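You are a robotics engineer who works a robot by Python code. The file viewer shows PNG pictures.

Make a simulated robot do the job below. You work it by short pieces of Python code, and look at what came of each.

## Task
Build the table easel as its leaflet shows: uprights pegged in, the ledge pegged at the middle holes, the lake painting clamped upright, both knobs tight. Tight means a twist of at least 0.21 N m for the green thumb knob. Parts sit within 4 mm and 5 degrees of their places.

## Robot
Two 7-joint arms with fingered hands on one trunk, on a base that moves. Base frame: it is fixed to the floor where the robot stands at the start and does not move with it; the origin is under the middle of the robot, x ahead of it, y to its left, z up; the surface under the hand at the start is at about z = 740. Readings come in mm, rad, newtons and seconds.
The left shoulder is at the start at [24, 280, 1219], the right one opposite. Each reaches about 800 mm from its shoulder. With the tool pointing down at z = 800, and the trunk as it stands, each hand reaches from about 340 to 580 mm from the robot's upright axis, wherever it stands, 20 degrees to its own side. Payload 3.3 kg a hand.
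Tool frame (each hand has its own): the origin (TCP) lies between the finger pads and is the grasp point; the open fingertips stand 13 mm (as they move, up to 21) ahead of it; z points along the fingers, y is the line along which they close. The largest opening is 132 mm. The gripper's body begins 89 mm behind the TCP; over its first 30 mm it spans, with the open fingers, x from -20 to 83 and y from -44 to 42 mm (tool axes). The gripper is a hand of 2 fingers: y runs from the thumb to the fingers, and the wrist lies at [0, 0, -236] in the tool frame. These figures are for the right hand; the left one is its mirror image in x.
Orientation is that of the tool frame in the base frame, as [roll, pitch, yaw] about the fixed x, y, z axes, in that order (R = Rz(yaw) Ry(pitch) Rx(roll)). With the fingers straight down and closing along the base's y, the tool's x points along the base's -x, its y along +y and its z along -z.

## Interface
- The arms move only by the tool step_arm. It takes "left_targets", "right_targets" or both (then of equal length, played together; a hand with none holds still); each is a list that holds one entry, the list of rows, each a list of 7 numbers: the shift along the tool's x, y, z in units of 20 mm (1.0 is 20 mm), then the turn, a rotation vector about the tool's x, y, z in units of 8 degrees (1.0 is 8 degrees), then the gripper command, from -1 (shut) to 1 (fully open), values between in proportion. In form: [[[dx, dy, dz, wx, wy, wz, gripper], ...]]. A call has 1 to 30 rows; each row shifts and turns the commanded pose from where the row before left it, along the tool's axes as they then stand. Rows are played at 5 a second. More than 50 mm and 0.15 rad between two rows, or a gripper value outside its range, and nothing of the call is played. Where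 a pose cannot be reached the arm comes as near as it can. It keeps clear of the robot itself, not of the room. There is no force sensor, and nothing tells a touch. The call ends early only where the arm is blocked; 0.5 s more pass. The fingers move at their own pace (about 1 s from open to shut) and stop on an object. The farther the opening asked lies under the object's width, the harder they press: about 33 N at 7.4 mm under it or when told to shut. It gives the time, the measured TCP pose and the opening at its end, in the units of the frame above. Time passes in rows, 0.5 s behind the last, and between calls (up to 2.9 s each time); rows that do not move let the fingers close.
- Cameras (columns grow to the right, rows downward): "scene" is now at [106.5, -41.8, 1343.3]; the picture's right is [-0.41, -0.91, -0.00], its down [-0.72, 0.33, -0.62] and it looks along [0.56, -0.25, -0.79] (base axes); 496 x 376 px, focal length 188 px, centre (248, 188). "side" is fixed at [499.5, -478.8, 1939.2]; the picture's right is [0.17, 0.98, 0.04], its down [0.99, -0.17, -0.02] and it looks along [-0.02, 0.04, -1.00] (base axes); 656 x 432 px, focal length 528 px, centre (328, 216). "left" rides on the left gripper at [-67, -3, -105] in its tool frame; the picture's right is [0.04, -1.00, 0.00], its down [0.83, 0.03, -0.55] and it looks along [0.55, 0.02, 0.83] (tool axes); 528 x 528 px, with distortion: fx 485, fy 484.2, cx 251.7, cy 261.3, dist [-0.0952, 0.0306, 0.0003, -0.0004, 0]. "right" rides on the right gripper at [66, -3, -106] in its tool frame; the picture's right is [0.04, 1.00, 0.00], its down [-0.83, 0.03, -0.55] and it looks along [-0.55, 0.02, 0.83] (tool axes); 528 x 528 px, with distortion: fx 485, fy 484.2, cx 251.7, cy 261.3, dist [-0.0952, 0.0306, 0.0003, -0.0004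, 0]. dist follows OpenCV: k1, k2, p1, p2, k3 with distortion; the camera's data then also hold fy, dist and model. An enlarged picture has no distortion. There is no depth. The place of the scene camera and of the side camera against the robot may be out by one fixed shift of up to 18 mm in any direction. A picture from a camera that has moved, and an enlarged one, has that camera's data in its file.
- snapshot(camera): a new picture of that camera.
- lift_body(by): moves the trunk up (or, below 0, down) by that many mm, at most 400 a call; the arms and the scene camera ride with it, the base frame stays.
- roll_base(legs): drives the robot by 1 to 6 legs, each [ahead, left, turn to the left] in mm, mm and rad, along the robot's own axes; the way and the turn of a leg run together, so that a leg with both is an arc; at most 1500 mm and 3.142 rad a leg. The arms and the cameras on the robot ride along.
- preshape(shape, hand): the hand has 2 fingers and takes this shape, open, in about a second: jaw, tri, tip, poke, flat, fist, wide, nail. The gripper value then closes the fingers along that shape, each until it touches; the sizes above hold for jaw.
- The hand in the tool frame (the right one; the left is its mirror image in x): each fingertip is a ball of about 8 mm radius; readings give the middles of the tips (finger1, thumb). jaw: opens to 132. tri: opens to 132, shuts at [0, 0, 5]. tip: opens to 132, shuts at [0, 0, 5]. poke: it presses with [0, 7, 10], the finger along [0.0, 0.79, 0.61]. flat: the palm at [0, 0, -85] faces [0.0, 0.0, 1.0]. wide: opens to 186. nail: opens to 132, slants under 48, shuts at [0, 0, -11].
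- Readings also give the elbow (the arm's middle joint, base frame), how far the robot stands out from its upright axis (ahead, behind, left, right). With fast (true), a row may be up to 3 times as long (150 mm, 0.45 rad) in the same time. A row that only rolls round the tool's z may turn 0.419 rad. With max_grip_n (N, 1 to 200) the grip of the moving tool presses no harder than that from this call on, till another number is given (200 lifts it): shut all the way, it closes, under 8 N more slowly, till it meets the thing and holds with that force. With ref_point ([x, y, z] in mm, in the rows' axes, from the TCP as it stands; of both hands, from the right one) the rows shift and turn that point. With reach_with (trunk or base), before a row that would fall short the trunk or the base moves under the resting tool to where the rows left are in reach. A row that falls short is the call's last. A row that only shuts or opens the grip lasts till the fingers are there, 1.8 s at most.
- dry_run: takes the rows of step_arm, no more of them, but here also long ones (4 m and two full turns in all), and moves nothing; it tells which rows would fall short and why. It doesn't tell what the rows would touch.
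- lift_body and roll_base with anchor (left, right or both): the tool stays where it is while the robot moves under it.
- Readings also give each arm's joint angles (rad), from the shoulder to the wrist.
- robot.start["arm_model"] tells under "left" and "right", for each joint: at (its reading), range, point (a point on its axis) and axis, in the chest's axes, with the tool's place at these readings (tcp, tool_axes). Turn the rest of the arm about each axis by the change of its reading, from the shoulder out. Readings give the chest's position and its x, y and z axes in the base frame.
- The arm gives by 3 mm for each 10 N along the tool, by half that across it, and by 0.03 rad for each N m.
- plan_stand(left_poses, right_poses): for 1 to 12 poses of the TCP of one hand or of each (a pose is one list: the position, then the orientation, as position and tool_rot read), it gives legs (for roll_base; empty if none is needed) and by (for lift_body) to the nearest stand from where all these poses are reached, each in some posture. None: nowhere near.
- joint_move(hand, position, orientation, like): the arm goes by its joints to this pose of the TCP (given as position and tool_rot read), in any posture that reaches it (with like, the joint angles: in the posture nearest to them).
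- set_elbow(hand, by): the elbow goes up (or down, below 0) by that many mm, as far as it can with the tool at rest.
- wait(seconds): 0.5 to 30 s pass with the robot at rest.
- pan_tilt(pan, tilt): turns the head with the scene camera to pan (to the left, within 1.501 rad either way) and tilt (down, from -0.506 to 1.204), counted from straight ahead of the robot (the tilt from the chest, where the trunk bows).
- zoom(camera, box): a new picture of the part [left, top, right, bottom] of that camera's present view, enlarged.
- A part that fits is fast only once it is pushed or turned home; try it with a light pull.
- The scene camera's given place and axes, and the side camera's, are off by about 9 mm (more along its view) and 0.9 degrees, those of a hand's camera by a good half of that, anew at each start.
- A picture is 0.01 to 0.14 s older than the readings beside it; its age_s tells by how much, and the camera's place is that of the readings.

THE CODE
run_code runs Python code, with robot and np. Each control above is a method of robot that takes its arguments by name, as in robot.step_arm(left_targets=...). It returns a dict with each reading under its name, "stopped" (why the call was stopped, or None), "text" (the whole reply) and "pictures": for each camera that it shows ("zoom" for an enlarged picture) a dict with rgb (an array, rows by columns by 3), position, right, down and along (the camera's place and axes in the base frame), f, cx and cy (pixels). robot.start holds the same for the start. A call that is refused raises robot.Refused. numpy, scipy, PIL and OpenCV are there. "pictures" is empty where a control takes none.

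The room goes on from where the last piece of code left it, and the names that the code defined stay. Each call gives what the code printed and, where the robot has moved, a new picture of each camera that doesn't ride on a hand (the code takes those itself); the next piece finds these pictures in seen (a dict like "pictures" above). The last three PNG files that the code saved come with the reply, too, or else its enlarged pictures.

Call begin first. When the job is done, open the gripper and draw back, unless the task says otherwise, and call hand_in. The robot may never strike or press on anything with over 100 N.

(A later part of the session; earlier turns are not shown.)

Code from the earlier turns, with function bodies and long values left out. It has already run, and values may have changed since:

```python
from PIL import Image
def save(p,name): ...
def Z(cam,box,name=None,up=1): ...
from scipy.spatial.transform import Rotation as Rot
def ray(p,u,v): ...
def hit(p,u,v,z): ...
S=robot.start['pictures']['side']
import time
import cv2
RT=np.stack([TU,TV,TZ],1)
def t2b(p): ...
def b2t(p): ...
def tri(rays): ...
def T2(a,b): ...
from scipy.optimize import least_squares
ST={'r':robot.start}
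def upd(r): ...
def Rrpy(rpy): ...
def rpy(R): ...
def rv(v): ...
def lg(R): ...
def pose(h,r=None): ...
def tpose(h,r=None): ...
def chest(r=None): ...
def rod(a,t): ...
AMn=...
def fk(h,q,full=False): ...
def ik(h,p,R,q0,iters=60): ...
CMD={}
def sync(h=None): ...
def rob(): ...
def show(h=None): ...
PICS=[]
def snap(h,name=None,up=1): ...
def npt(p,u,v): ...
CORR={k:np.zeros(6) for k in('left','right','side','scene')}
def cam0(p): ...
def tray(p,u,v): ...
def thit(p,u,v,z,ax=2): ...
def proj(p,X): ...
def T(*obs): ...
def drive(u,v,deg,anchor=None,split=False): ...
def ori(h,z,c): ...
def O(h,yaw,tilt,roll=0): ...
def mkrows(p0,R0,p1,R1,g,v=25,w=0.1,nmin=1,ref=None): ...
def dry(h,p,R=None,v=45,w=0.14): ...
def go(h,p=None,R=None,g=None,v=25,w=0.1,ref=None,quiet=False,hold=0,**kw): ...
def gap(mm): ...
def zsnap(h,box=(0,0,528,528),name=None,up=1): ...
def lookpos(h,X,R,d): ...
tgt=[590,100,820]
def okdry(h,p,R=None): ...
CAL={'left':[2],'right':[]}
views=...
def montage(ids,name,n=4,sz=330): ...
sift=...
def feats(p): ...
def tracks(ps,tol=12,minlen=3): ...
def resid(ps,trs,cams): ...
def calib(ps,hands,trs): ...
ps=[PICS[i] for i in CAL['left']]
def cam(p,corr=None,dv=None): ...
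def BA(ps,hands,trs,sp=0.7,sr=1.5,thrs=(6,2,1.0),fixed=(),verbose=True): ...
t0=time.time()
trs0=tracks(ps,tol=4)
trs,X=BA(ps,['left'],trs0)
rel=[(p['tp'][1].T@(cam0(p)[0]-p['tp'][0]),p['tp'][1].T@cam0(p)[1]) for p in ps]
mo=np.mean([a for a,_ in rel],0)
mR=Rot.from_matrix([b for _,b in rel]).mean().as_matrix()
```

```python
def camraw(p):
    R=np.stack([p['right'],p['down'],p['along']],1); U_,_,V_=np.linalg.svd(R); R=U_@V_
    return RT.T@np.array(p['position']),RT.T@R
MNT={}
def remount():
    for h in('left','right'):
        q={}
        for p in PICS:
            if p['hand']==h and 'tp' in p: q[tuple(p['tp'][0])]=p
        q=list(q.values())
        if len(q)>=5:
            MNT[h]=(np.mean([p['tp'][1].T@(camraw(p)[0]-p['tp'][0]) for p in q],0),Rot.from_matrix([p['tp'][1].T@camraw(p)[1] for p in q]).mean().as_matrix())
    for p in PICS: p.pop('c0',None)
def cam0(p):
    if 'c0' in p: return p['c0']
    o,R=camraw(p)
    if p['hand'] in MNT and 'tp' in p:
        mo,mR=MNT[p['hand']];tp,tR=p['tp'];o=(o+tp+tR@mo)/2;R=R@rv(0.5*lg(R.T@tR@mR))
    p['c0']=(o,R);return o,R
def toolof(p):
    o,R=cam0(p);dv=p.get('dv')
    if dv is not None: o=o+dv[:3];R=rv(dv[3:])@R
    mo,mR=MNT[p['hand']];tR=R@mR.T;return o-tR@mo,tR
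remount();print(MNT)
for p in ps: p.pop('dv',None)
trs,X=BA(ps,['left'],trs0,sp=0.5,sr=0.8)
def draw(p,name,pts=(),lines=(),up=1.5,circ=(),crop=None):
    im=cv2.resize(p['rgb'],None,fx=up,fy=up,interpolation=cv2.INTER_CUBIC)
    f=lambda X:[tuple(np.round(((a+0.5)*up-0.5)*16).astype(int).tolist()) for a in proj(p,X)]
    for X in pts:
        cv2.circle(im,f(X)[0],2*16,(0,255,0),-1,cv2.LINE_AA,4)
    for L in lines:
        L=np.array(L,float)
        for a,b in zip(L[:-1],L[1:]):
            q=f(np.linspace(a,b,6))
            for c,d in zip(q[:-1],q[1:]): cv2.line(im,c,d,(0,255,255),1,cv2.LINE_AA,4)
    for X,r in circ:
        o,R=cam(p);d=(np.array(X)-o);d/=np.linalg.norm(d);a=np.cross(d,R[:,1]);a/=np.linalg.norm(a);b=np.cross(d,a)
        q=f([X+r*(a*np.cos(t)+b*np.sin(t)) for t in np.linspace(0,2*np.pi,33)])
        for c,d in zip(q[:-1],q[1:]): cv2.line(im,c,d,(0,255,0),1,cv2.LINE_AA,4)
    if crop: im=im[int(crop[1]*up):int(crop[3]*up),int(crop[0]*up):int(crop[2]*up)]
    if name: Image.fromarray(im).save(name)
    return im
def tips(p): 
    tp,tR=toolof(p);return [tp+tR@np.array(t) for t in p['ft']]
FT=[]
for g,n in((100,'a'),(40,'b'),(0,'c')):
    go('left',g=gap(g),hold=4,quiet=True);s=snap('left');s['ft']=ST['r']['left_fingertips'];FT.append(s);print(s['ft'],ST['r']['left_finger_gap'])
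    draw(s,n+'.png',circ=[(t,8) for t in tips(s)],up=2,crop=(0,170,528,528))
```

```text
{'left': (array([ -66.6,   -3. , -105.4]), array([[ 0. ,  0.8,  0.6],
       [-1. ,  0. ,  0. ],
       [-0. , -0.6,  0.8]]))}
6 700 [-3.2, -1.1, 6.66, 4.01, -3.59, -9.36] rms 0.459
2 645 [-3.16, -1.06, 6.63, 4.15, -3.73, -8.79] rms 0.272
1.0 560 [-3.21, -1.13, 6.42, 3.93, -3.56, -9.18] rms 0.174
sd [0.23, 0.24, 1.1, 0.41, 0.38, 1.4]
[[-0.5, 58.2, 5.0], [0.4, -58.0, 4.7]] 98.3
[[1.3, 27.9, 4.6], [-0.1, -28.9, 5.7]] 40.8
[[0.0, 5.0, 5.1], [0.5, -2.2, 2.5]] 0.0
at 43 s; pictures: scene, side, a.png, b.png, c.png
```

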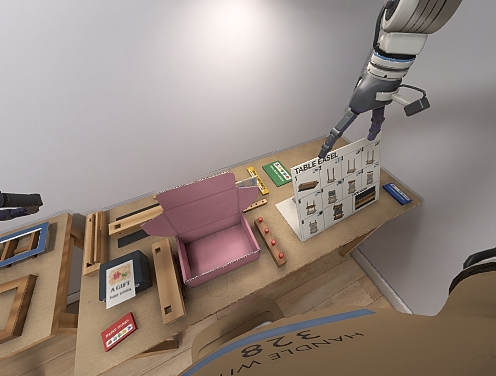

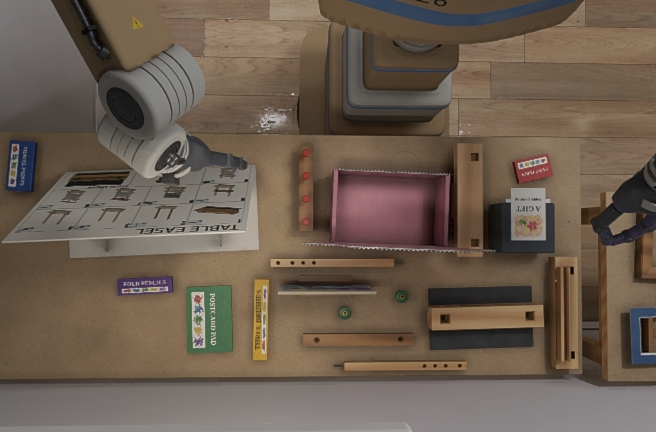

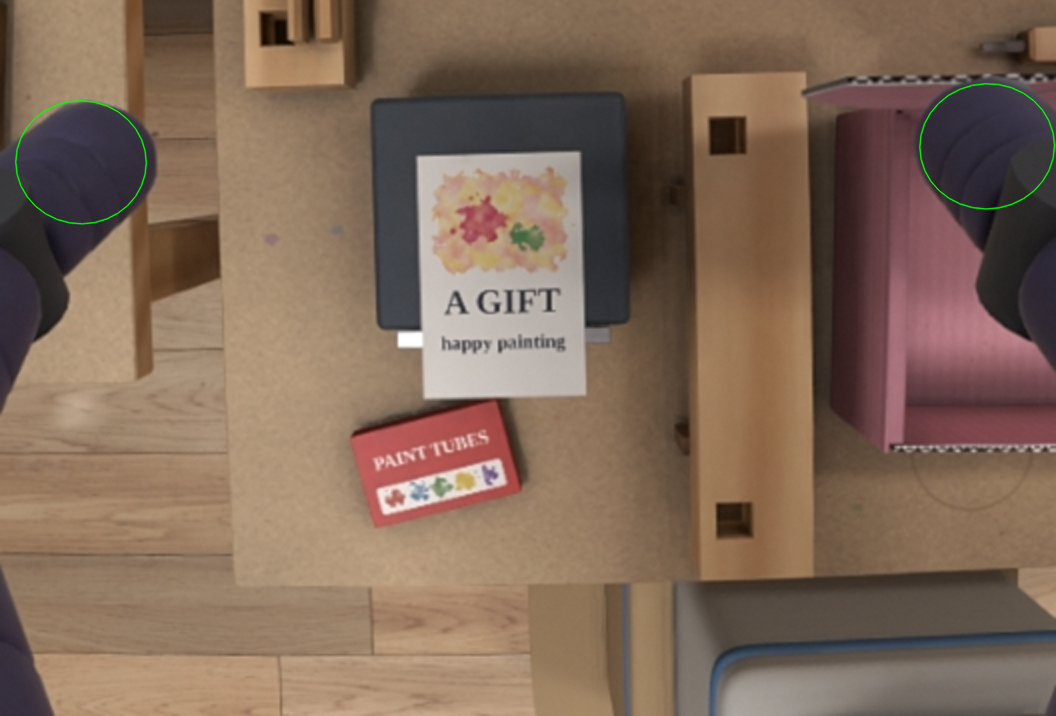

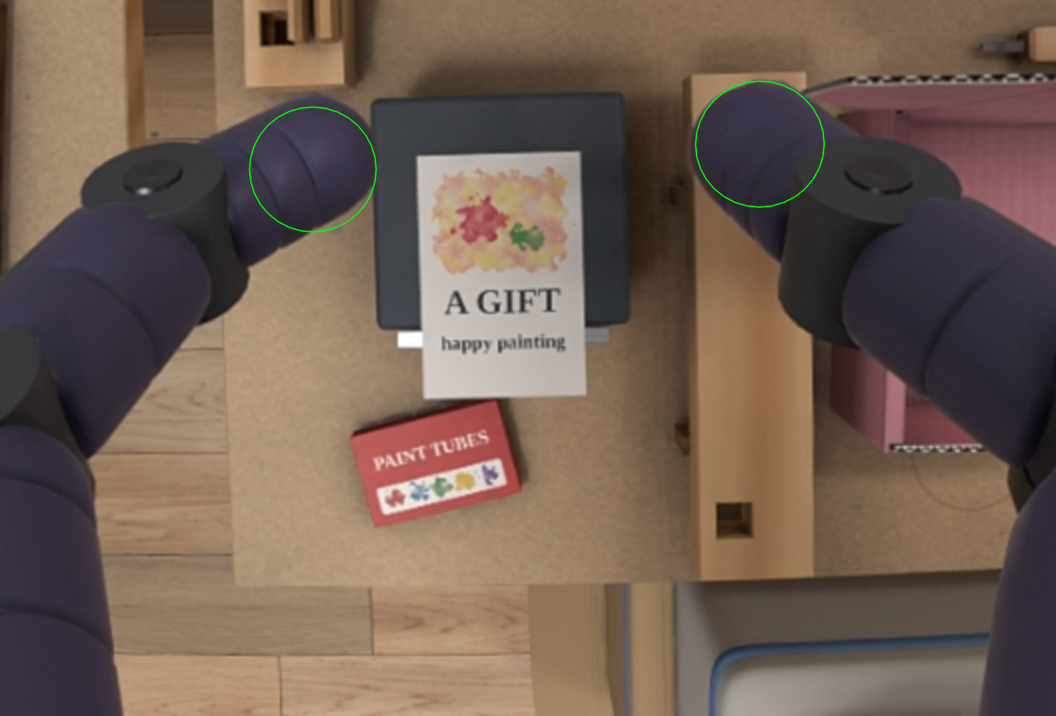

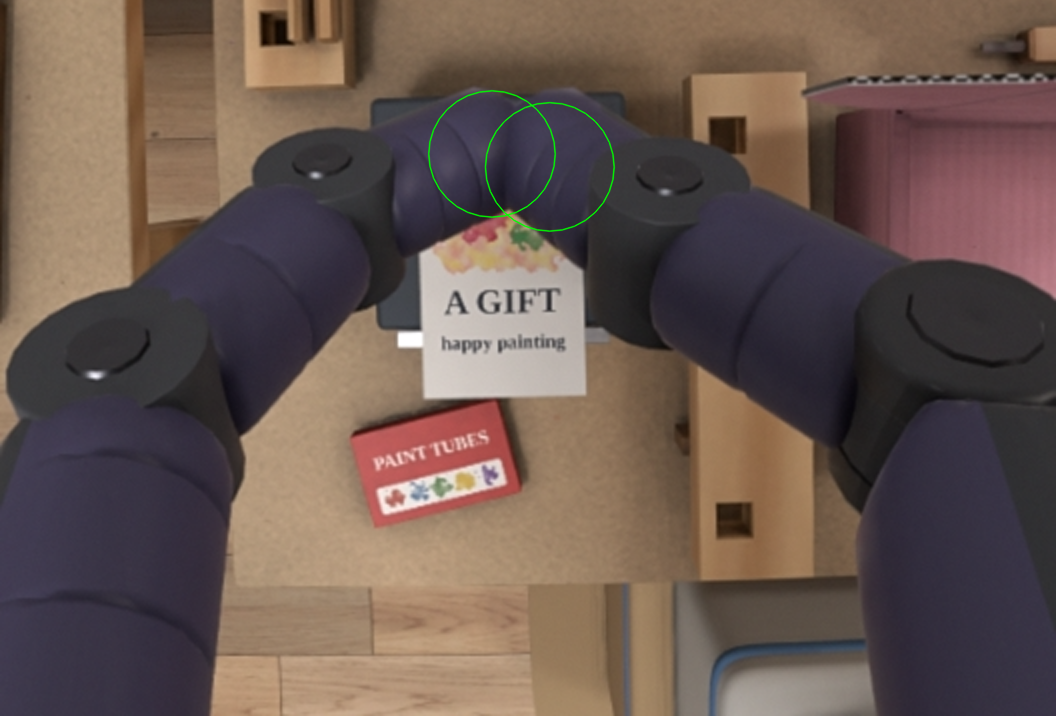

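```python
def chestT(stand=None):
    if stand is None:
        c,Rc=chest();return RT.T@c,RT.T@Rc
    u,v,d,z=stand;Rc=rv([0,0,np.radians(d)]);return np.array([u,v,z])+Rc@np.array([6,-1,0]),Rc
def ikT(h,p,R,q0,stand=None):
    c,Rc=chestT(stand);return ik(h,Rc.T@(np.array(p,float)-c),Rc.T@R,q0)
def margin(h,q): 
    g=AMn[h]['rng'];return float(np.min(np.r_[q-g[:,0],g[:,1]-q]))
def armpts(h,q,stand=None):
    c,Rc=chestT(stand);p,R,P,A=fk(h,q,True);return c+P@Rc.T,c+Rc@p
rs=np.random.RandomState(0)
def iks(h,p,R,stand=None,n=30):
    g=AMn[h]['rng'];out=[]
    for i in range(n):
        q,e=ikT(h,p,R,g[:,0]+(g[:,1]-g[:,0])*(0.1+0.8*rs.rand(7)),stand)
        if e<1: out.append(q)
    return sorted(out,key=lambda q:-margin(h,q))
go('left',g=1,hold=3,quiet=True)
for q in iks('right',[660,-400,1150],O('right',0,33))[:14]: print(np.round(q,2).tolist(),round(margin('right',q),2),armpts('right',q)[0][3])
print(dry('right',[560,-500,1180],O('right',90,0)))
```

```text
[2.13, 0.61, -1.91, 1.85, -1.23, -0.12, -1.92] 0.24 [ 392.  -571.2 1423.6]
[2.02, 0.63, -1.74, 1.83, -1.36, -0.17, -1.96] 0.11 [ 400.  -576.  1401.4]
[2.0, 0.64, -1.71, 1.82, -1.37, -0.18, -1.96] 0.09 [ 401.1 -576.3 1398.4]
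[1.98, 0.64, -1.68, 1.82, -1.4, -0.19, -1.97] 0.07 [ 402.5 -576.8 1394.3]
[1.97, 0.64, -1.67, 1.82, -1.4, -0.19, -1.97] 0.06 [ 403.1 -576.9 1392.7]
[1.96, 0.64, -1.66, 1.82, -1.41, -0.2, -1.97] 0.06 [ 403.5 -577.  1391.5]
[-1.0, 2.54, 1.2, 1.85, -1.21, -0.11, -1.92] 0.03 [ 390.8 -570.2 1427. ]
[-1.0, 2.54, 1.2, 1.85, -1.21, -0.11, -1.91] 0.03 [ 390.6 -570.3 1427.3]
[-1.0, 2.54, 1.2, 1.85, -1.21, -0.11, -1.92] 0.03 [ 390.7 -570.2 1427.1]
[-1.0, 2.54, 1.2, 1.85, -1.21, -0.11, -1.92] 0.03 [ 390.7 -570.2 1427.1]
every row is in reach
right fingertips at the last pose, as now bent (base frame): [[541.0, -599.0, 1176.0], [395.0, -574.0, 1176.0]]
at 45 s; pictures: scene, side
```

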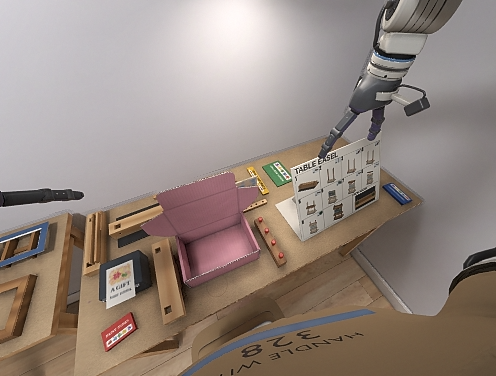

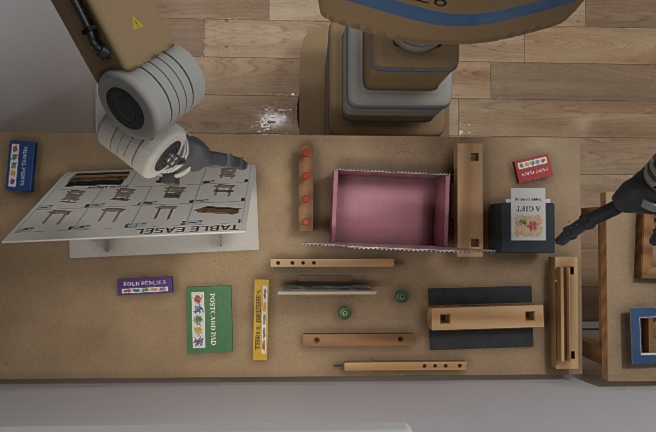

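```python
def jm(h,p,R,like=None,quiet=False):
    kw={} if like is None else dict(like=[float(a) for a in like])
    r=upd(robot.joint_move(hand=h,position=t2b(p).tolist(),orientation=rpy(RT@R),**kw))
    CMD[h]=(np.array(p,float),R)
    if r['stopped']: print('STOPPED',r['stopped']);show(h);sync(h);raise RuntimeError('stopped')
    if not quiet: show(h)
    return r
try:
    jm('right',[620,-430,1170],O('right',0,33),[2.13,0.61,-1.91,1.85,-1.23,-0.12,-1.92])
    snap('right','a.png',1.5)
except robot.Refused as e: print(e)
```

```text
right [ 619.4 -430.4 1170.2] z [0.54, 0.0, -0.84] y [0.0, -1.0, -0.0] gap 132.0  err [-0.6 -0.4  0.2] rot(mrad) [2.2 2.  3.1] 
   q [2.31, 0.74, -2.0, 2.07, -1.23, -0.05, -1.84] elb [ 354.5 -606.2 1447.8]
robot [ 149.2 -152.6    0.2] chest z 1298.0 t 49.7 stopped None
at 50 s; pictures: scene, side, a.png
```

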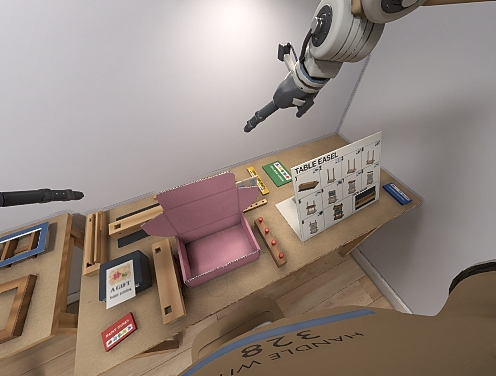

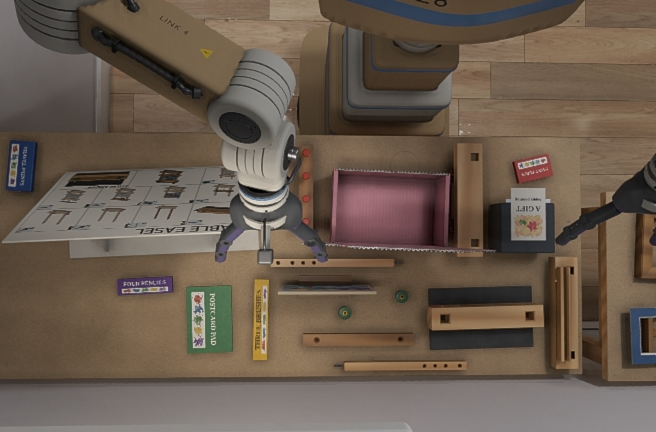

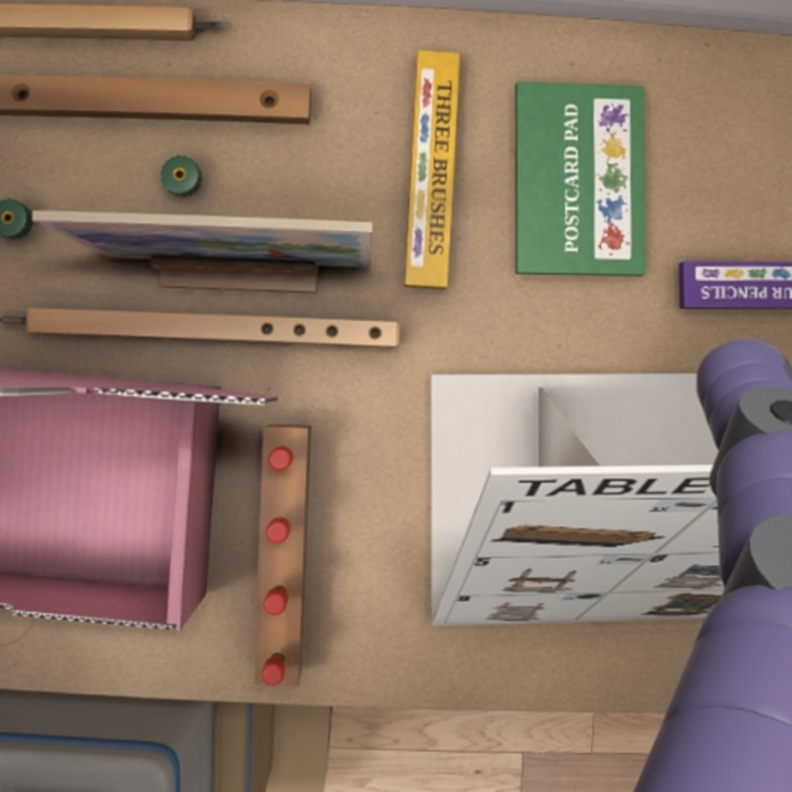

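```python
CAL['right']=[len(PICS)-1]
views=[([690,-480,750],0,33,480),([690,-480,750],-30,33,480),([690,-480,750],-65,25,490),([690,-480,750],-30,48,500),([690,-480,750],0,52,500),([690,-450,750],30,45,490),([690,-450,750],55,40,490),([690,-420,750],40,22,490),([680,-400,750],10,18,490),([700,-330,750],20,33,480),([720,-300,750],35,45,490),([700,-480,750],-40,15,500),([690,-480,750],0,33,570)]
for X_,y,t,d in views:
    R=O('right',y,t);p=lookpos('right',X_,R,d)
    ok,tx=okdry('right',p,R)
    if not ok or p[2]<1090: print('skip',y,t,p,tx[:120]);continue
    go('right',p,R,quiet=True,hold=2);s=snap('right');CAL['right'].append(s['id'])
    pp,RR=tpose('right');print(y,t,p,pp-p,lg(RR@R.T)*1000)
remount()
montage(CAL['right'],'a.png',sz=280)
psR=[PICS[i] for i in CAL['right']]
trsR0=tracks(psR,tol=10);print(len(trsR0))
trsR,XR=BA(psR,['right'],trsR0,sp=0.5,sr=0.8,thrs=(20,4,2,1))
```

```text
0 33 [ 696.8 -473.4 1103.1] [-0.9 -0.6 -0.2] [ 0.5 -0.   1. ]
-30 33 [ 699.2 -477.7 1103.1] [ 0.4 -0.4 -0.8] [ 4.8 -2.8  4.9]
-65 25 [ 720.4 -529.1 1108.5] [3.6 1.  0.4] [ 0.9 -1.2 -3.2]
-30 48 [ 615.7 -429.  1112.1] [ 0.8 -0.4 -0.1] [ 1.9 -0.2  3.2]
skip 0 52 [ 575.2 -473.  1104.9] right hand would fall short: row 4 (row 4: joint 3, 4 at its end (1 is at the shoulder); short by 9.0 mm and 0.07 rad; t
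30 45 [ 627.1 -478.5 1106.5] [ 0.6  0.  -1.6] [-1.9 -1.8  2.5]
skip 55 40 [ 663.  -476.7 1111.2] right hand would fall short: row 3, 4 (row 3: joint 3, 7 at its end (1 is at the shoulder); short by 7.0 mm and 0.105 ra
40 22 [ 743.9 -365.9 1105. ] [-2.1  1.3  0.5] [ 0.2 -1.1 -1.7]
10 18 [ 777.9 -375.8 1098.9] [ 1.7  0.1 -0.7] [-0.9  2.   4. ]
20 33 [ 704.1 -321.5 1103.1] [-0.4 -0.6  1.5] [-4.2  2.7  0.7]
35 45 [ 659.8 -333.9 1106.5] [-0.   0.6  0.8] [4.2 3.4 2.2]
skip -40 15 [ 797.9 -553.  1102.6] right hand would fall short: row 9, 10 (row 9: joint 3 at its end (1 is at the shoulder); short by 19.0 mm and 0.105 rad
0 33 [ 697.6 -471.6 1192.7] [ 0.6 -0.9 -1.5] [ 3.  -1.  -1.4]
628
20 611 [6.95, -0.86, -0.64, -2.7, 0.07, -6.77] rms 0.803
4 587 [7.16, -0.86, -0.6, -2.52, -0.24, -6.12] rms 0.34
2 561 [7.06, -0.74, -0.78, -2.4, 0.03, -5.14] rms 0.242
1 515 [6.92, -0.68, -0.8, -2.24, 0.36, -4.55] rms 0.159
sd [0.4, 0.41, 1.53, 0.66, 0.64, 1.7]
at 72 s; pictures: scene, side, a.png
```

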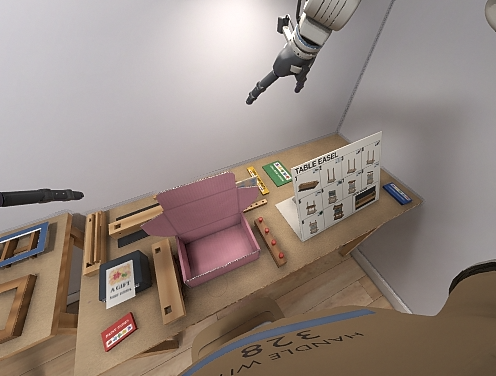

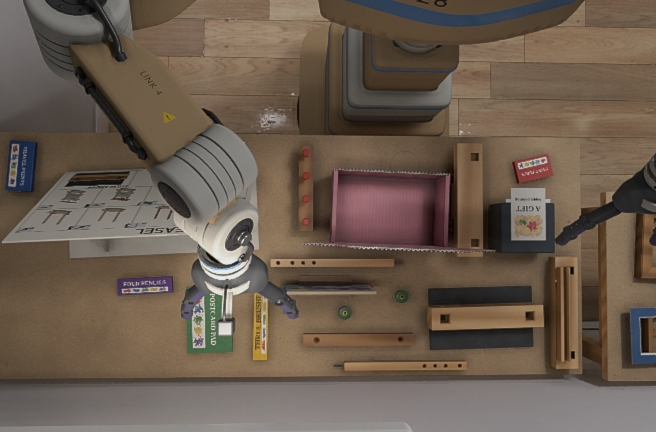

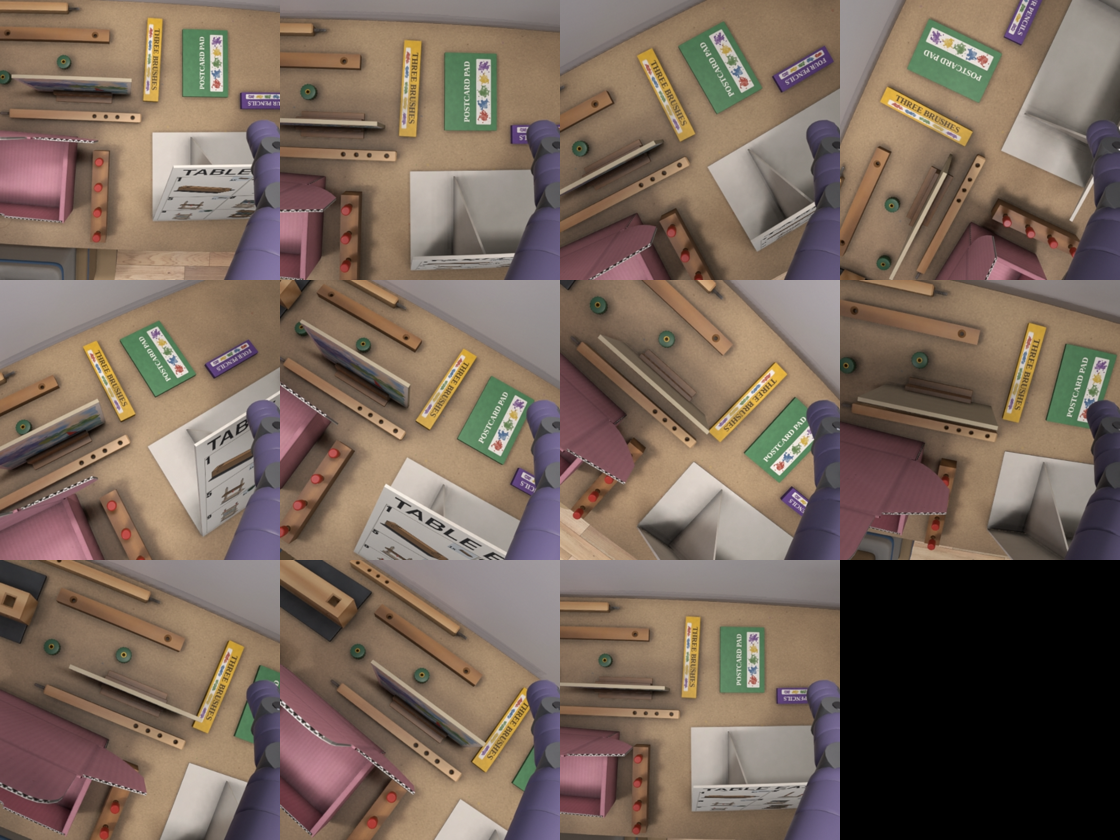

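```python
print(CAL)
print(np.histogram(XR[:,2],bins=np.arange(734,770,2)))
def view(i,name,up=2): draw(PICS[i],name,up=up)
def TT(*obs,up=2):
    return T(*[(PICS[i],(x+0.5)/up-0.5,(y+0.5)/up-0.5) for i,x,y in obs])
def H(i,x,y,z,ax=2,up=2): return thit(PICS[i],(x+0.5)/up-0.5,(y+0.5)/up-0.5,z,ax)
c=CAL['right']
view(c[0],'a.png');view(c[9],'b.png');view(c[7],'c.png');print(c[0],c[9],c[7])
```

```text
{'left': [2, 4, 5, 6, 7, 8, 9, 10, 11, 12, 13, 14, 15, 16, 17], 'right': [21, 22, 23, 24, 25, 26, 27, 28, 29, 30, 31]}
(array([  3,   3,   6,  25,  17,   6,  10, 170,  53, 173,   6,   3,   4,   1,   1,   1,   0]), array([734, 736, 738, 740, 742, 744, 746, 748, 750, 752, 754, 756, 758, 760, 762, 764, 766, 768]))
21 30 28
at 72 s; pictures: a.png, b.png, c.png
```

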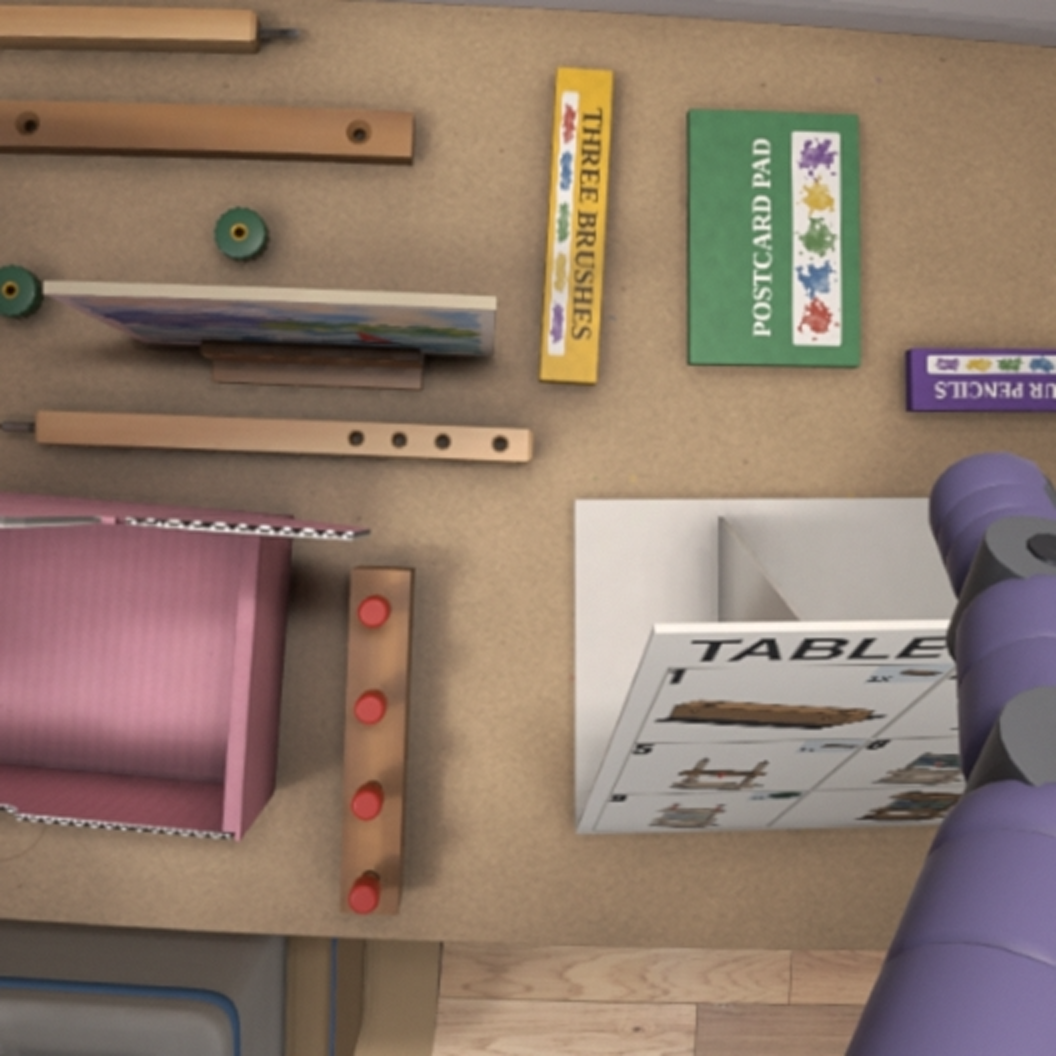

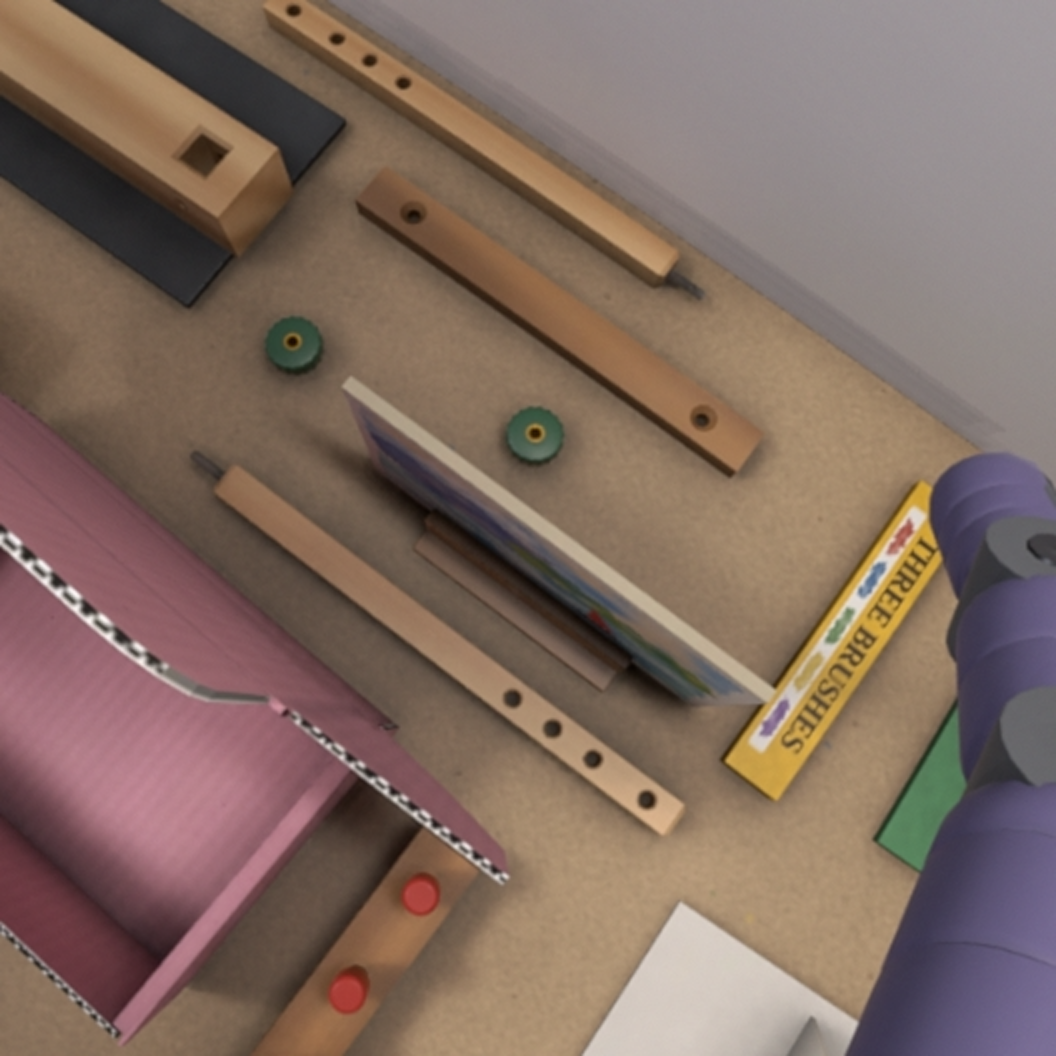

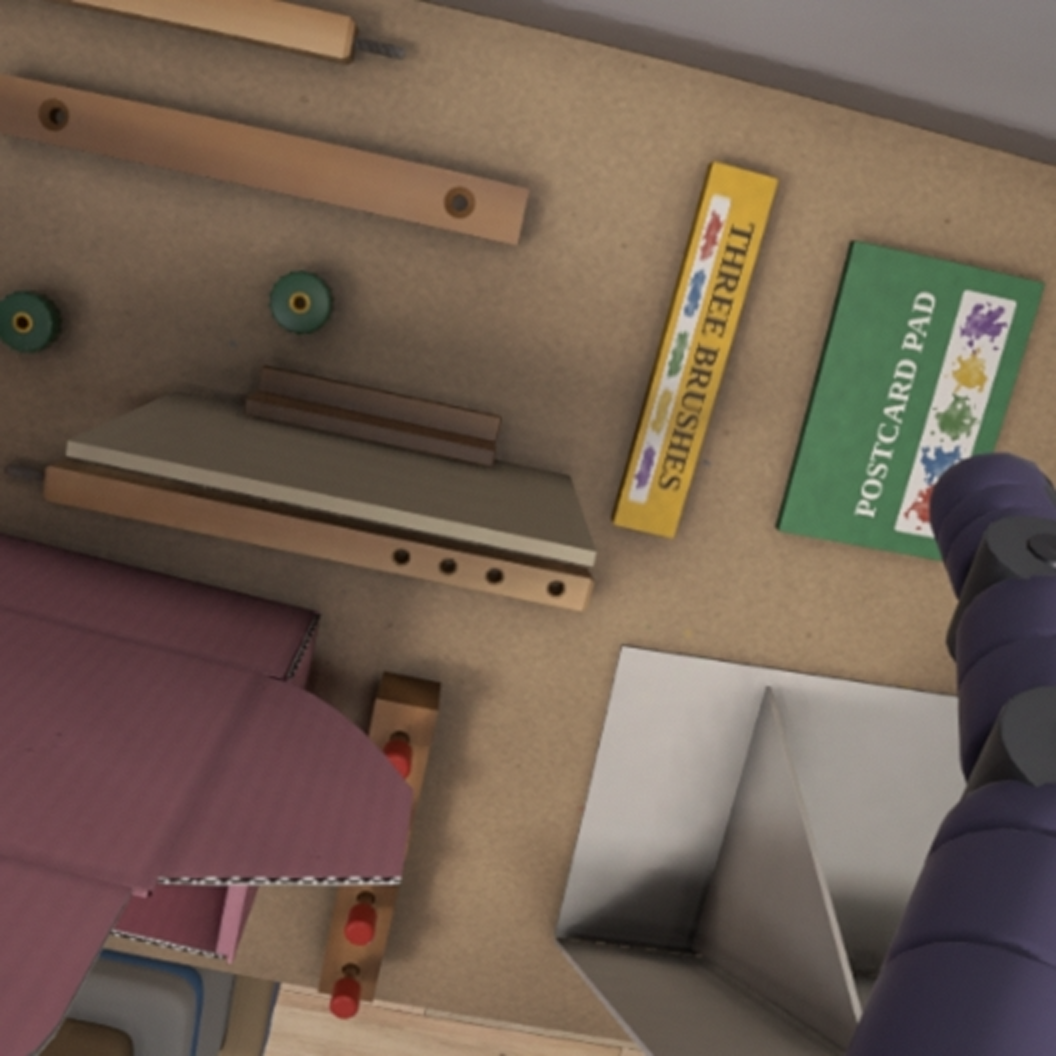

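```python
M={}
M['u1 h0']=TT((21,500,443),(30,647,800),(28,556,588))
M['u1 h1']=TT((21,442,441),(30,592,759),(28,494,576))
M['u1 h2']=TT((21,399,440),(30,552,728),(28,448,566))
M['u1 h3']=TT((21,356,438),(30,513,698),(28,401,556))
M['u1 top near']=TT((21,37,443),(30,215,491),(28,45,499))
M['paint TL near']=TT((21,44,294),(30,342,387),(28,67,455))
M['paint TR near']=TT((21,497,309),(30,767,702),(28,595,563))
M['paint TR far']=TT((21,497,297),(28,597,550))
M['knobA']=TT((21,239,232),(30,535,433),(28,299,302))
M['knobB']=TT((21,10,290),(30,292,342),(28,22,322))
M['bar R']=TT((21,358,132),(30,704,417),(28,459,202))
M['bar L']=TT((21,27,124),(30,413,213),(28,53,115))
M['ear tip']=TT((21,360,536),(30,506,880),(28,401,881))
M['ear root']=TT((21,122,521),(30,287,710),(28,158,880))
M['box back corner bottom']=TT((30,398,727),(28,319,614),(21,292,517))
M['peg4']=TT((21,373,612),(30,421,896))
M['peg3']=TT((21,370,708),(30,348,993))
M['peg2']=TT((21,367,803),(28,360,930))
M['peg1']=TT((21,364,898),(28,344,1003))
M['u2 stud tip']=TT((21,300,34),(30,702,295),(28,408,50))
M['leaf base corner']=TT((21,575,500),(30,681,902),(28,622,646))
for k,v in M.items(): print(k,*v)
print('foot end',H(21,532,430,758),H(21,531,461,758),'top',H(21,37,411,758),H(21,37,443,758),'stud',H(30,193,456,749))
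print('far edge',H(21,640,16,740),H(21,1040,46,740))
print('holder',H(21,215,382,746),H(21,421,389,746),H(28,264,367,746),H(28,501,415,746))
print('leaflet top',H(21,654,625,1010))
view(2,'a.png');view(7,'b.png');view(9,'c.png')
```

```text
u1 h0 [ 656.7 -440.6  758. ] [0.2 0.3 0.2]
u1 h1 [ 656.4 -408.5  758.2] [0.2 0.2 0. ]
u1 h2 [ 656.4 -384.7  757.3] [0.1 0.2 0.2]
u1 h3 [ 656.5 -360.9  757.5] [0.2 0.2 0.1]
u1 top near [ 647.3 -181.   757.2] [0.6 0.7 0.2]
paint TL near [ 706.9 -235.7  873.4] [0.2 0.2 0. ]
paint TR near [ 707.7 -435.5  871.7] [0.  0.5 0.5]
paint TR far [ 712.9 -435.3  872.2] [0.1 0.1]
knobA [ 768.9 -290.3  758. ] [0.1 0.1 0.1]
knobB [ 732.4 -161.3  757.3] [0.1 0.1 0.1]
bar R [ 829.  -353.9  756.3] [0.4 0.3 0.1]
bar L [ 828.8 -164.2  755. ] [0.2 0.2 0.1]
ear tip [ 608.  -387.8  945.4] [1.6 0.9 0.9]
ear root [ 611.  -313.   972.6] [0.3 0.6 0.8]
box back corner bottom [ 611.3 -324.5  744.1] [0.5 0.1 0.4]
peg4 [ 565.3 -379.2  802.7] [0.1 0.1]
peg3 [ 515.6 -379.2  801.3] [0.1 0.1]
peg2 [ 466.1 -379.3  801.4] [0.1 0.1]
peg1 [ 414.6 -379.1  798.9] [0.1 0.1]
u2 stud tip [ 891.1 -315.1  743.1] [0.3 1.4 1.3]
leaf base corner [ 627.4 -484.9  743.5] [0.2 0.4 0.3]
foot end [ 664.9 -458.   758. ] [ 647.7 -458.2  758. ] top [ 664.6 -180.7  758. ] [ 646.7 -181.5  758. ] stud [ 655.3 -157.1  749. ]
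far edge [ 912.9 -512.2  740. ] [ 913.8 -756.   740. ]
holder [ 685.8 -277.7  746. ] [ 686.4 -394.8  746. ] [ 733.4 -276.6  746. ] [ 735.  -394.7  746. ]
leaflet top [ 587.6 -485.4 1010. ]
at 72 s; pictures: a.png, b.png, c.png
```

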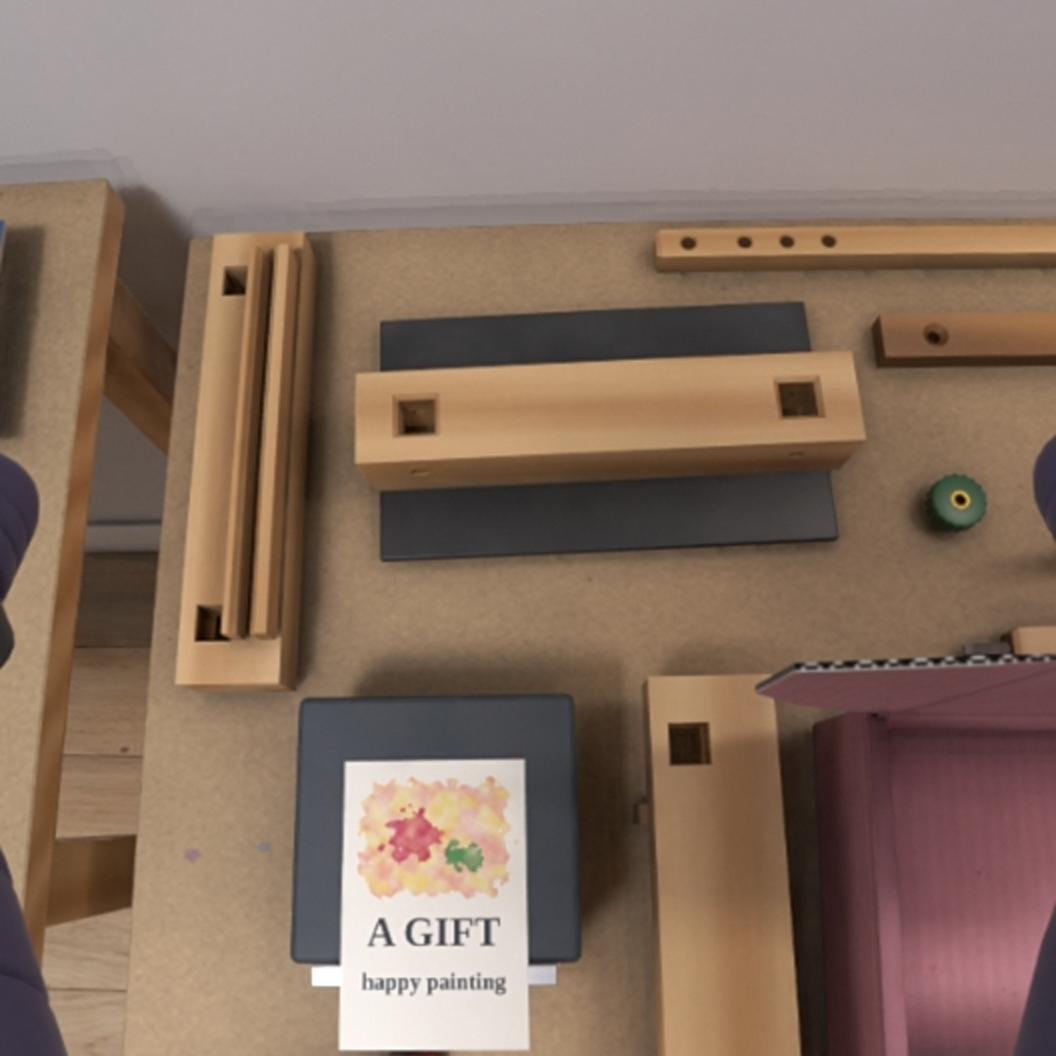

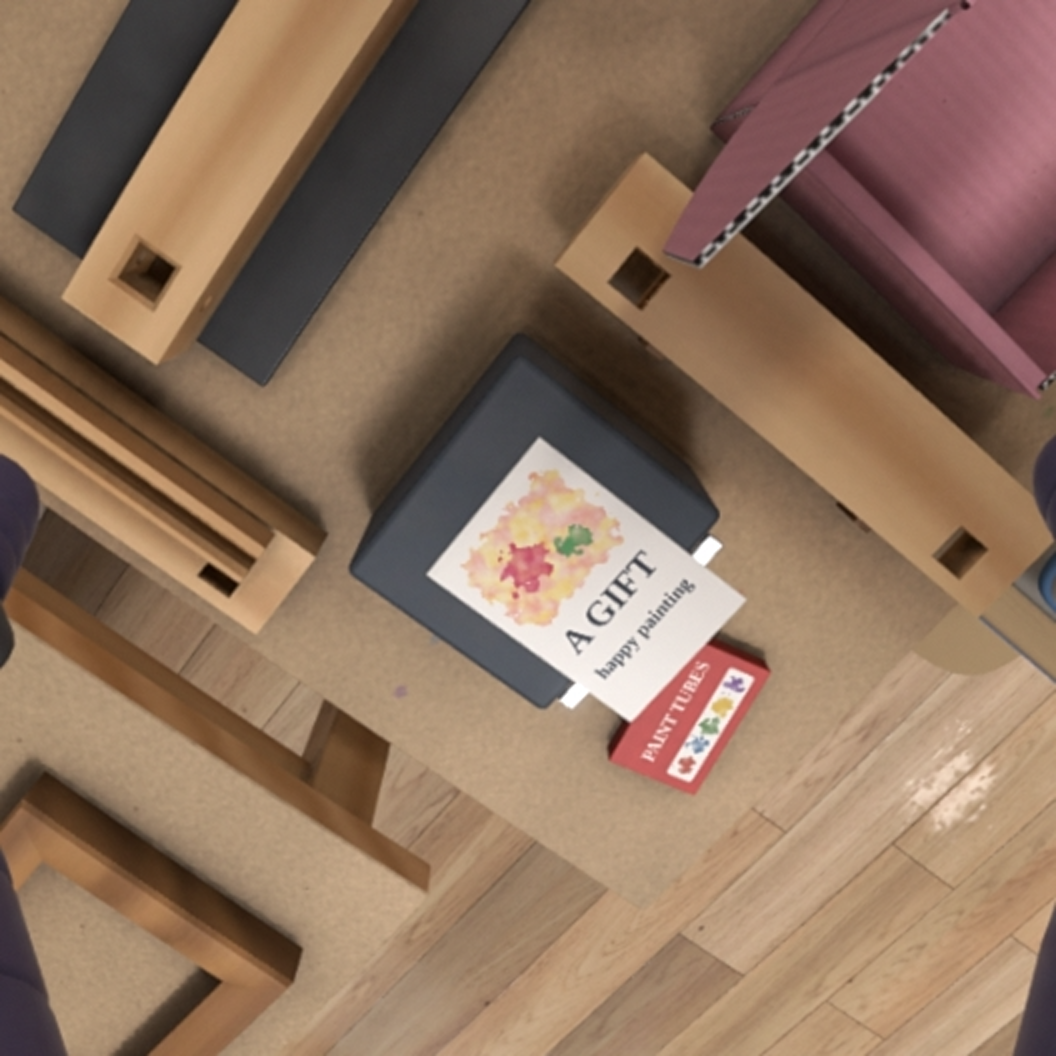

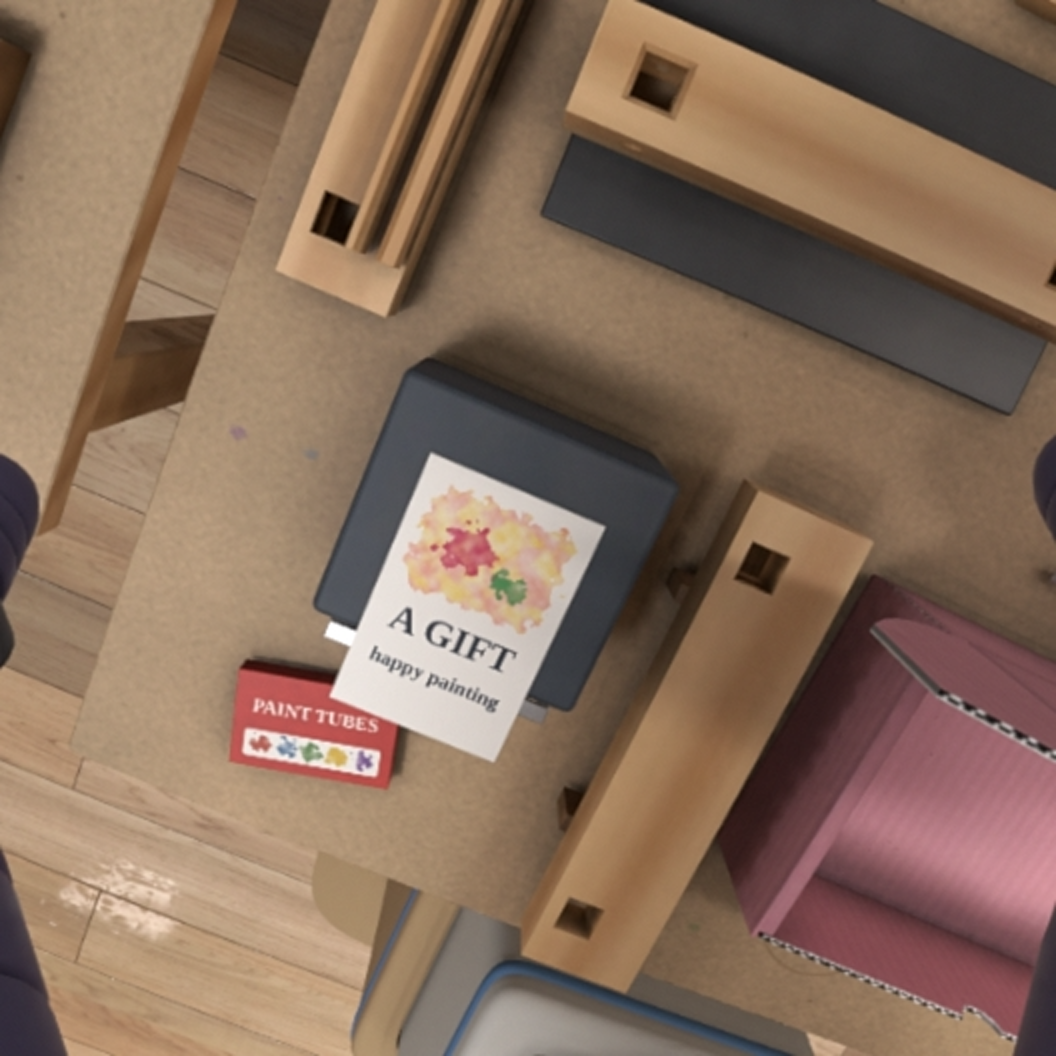

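```python
N={}
N['base top near L']=TT((2,356,464),(7,158,364),(9,565,112))
N['base top far L']=TT((2,356,374),(7,62,297))
N['base holeL top']=TT((2,416,415),(7,147,271),(9,660,81))
N['base pegholeL']=TT((2,420,473),(7,207,302),(9,634,147))
N['plate near L']=TT((2,380,559),(7,264,383),(9,542,212))
N['plate near R']=TT((2,837,539),(9,1011,411))
N['ledge near L']=TT((2,176,684),(7,258,632),(9,277,269))
N['ledge near R']=TT((2,279,685),(7,313,558),(9,388,316))
N['ledge rail R']=TT((2,251,632),(9,383,262))
N['clamp far L']=TT((2,648,677),(7,555,264),(9,756,486))
N['clamp hole far']=TT((2,689,743),(7,640,277),(9,762,568))
N['clamp hole near']=TT((7,960,552),(9,579,917))
N['clamp near L']=TT((7,980,614),(9,521,953))
N['card far L']=TT((2,345,762),(7,427,574),(9,431,453))
N['card near R']=TT((2,529,1049),(7,746,600),(9,495,760))
N['gift far L']=TT((2,300,700),(7,351,571),(9,410,372))
N['gift far R']=TT((2,573,696),(7,523,335),(9,678,486))
N['ear L tip']=TT((2,795,667),(7,699,263),(9,940,695))
N['ear L low']=TT((2,757,690),(7,664,252),(9,872,628))
N['box back L bottom']=TT((7,712,128),(9,876,576))
N['box front L top']=TT((7,1040,395),(9,757,935))
N['u2 h0']=TT((2,688,243),(30,293,10));N['u2 h3']=TT((2,828,241),(30,403,83))
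for k,v in N.items(): print(k,*v)
z=N['base top near L'][0][2]
print('base R',H(2,867,439,z),H(2,853,351,z),'hole',H(2,799,397,z),'hole corners',[H(2,*a,z) for a in((393,396),(438,395),(438,434),(394,436))])
z=N['ledge near L'][0][2]
print('ledge far',H(2,214,235,z),H(2,304,232,z),'holes',H(2,235,281,z),H(2,209,622,z))
print('baseboard floor',H(2,120,551,0),'u2 foot',H(2,657,243,758),'u2 top',H(30,670,265,758),'table far',H(2,500,227,740),'second table far',H(2,100,180,740))
```

```text
base top near L [747.1 146.6 790.9] [0.1 0.1 0.3]
base top far L [795.5 148.1 790.5] [0.1 0.1]
base holeL top [772.6 117.4 789.4] [0.4 0.5 0.2]
base pegholeL [747.8 116.3 775.3] [0.9 0.2 0.8]
plate near L [711.7 140.7 742.3] [0.8 0.6 0.5]
plate near R [718.6 -99.8 739.7] [0.9 0.9]
ledge near L [643.7 234.9 770.9] [0.4 0.6 0.4]
ledge near R [643.7 183.6 774.7] [1.2 0.9 1. ]
ledge rail R [664.6 190.9 797.7] [1. 1.]
clamp far L [641.2  11.1 790.1] [0.4 0.6 0.5]
clamp hole far [610.9  -5.9 794.2] [0.4 0.4 0. ]
clamp hole near [421.6  -5.4 794.7] [0.3 0.3]
clamp near L [387.2   9.7 788.1] [0.2 0.2]
card far L [604.4 142.9 814.9] [0.2 0.1 0.2]
card near R [491.6  67.6 815.4] [0.3 0.5 0.7]
gift far L [630.6 162.8 814.1] [0.9 0.7 0.3]
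gift far R [631.8  43.3 796.3] [2.1 2.5 2.6]
ear L tip [623.  -14.6 946.7] [0.5 0.3 0.2]
ear L low [623.2 -14.8 891.5] [0.4 0.6 0.2]
box back L bottom [621.2 -75.9 746.2] [0.3 0.3]
box front L top [464.3 -70.5 826.9] [0.5 0.5]
u2 h0 [888.1 -30.  756.5] [0.2 0.2]
u2 h3 [ 888.7 -109.8  755.5] [0.2 0.2]
base R [ 754.3 -102.8  790.9] [ 801.8 -101.8  790.9] hole [777.2 -71.7 790.9] hole corners [array([782.8, 129.2, 790.9]), array([782.6, 106.8, 790.9]), array([761.8, 106.6, 790.9]), array([761.4, 128.3, 790.9])]
ledge far [893.7 235.4 770.9] [893.1 184.3 770.9] holes [863.6 221.1 770.9] [674.2 220.9 770.9]
baseboard floor [922.9 615.1   0. ] u2 foot [887.4 -12.3 758. ] u2 top [ 887.5 -291.8  758. ] table far [912.4  76.1 740. ] second table far [958.3 323.2 740. ]
at 72 s; pictures: none, as the robot has not moved
```

```python
go('right',[600,-520,1200],O('right',0,50),quiet=True)
go('left',[600,230,1160],O('left',0,33),quiet=True)
sd=[zsnap('side',b) for b in ([460,140,600,250],[110,265,290,375],[250,240,430,380],[420,250,600,380],[270,130,460,260])]
allp=ps+psR+sd
t0=time.time()
trsA=tracks(allp,tol=20);print(len(trsA),time.time()-t0)
ns=len(ps)+len(psR)
# 3D points from hand views only, then fit the side camera
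good=[t for t in trsA if sum(a>=ns for a,_ in t)>=1 and sum(a<ns for a,_ in t)>=3]
hv=[[(a,b) for a,b in t if a<ns] for t in good]
e,X,ti,vi=resid(allp,hv,None)([cam(p) for p in allp]);mx=np.zeros(len(hv));np.maximum.at(mx,ti,np.linalg.norm(e,axis=1))
obs=[(allp[a],allp[a]['kp'][b],X[k]) for k,t in enumerate(good) if mx[k]<1 for a,b in t if a>=ns]
obs+=[(S,np.array([2,242.]),None)][:0]
def fs(x):
    CORR['side']=np.r_[x[:3],x[3:]/1000]
    return np.r_[np.concatenate([(proj(p,X_)[0]-uv)/p['f']*1200/0.4 for p,uv,X_ in obs]),x/np.array([9,9,12,15,15,15])]
s=least_squares(fs,np.zeros(6),loss='soft_l1');r_=fs(s.x)
print(len(obs),s.x,np.median(np.abs(r_))*0.4)
for n,(u,v,z) in dict(holeL=(528.5,312,790),peg1=(306,153,801),knobA=(345,312,758),u1h0=(287.5,261,758)).items(): print(n,thit(S,u,v,z))
```

```text
1434 11.522302389144897
404 [ 8.1  9.9 -4.9  3.2  5.8 -2.6] 0.1624170690320324
holeL [764.1 114.8 790. ]
peg1 [ 416.3 -378.4  801. ]
knobA [ 767. -290.  758.]
u1h0 [ 652.8 -419.   758. ]
at 76 s; pictures: scene, side, 142_zoom.png, 143_zoom.png, 144_zoom.png
```

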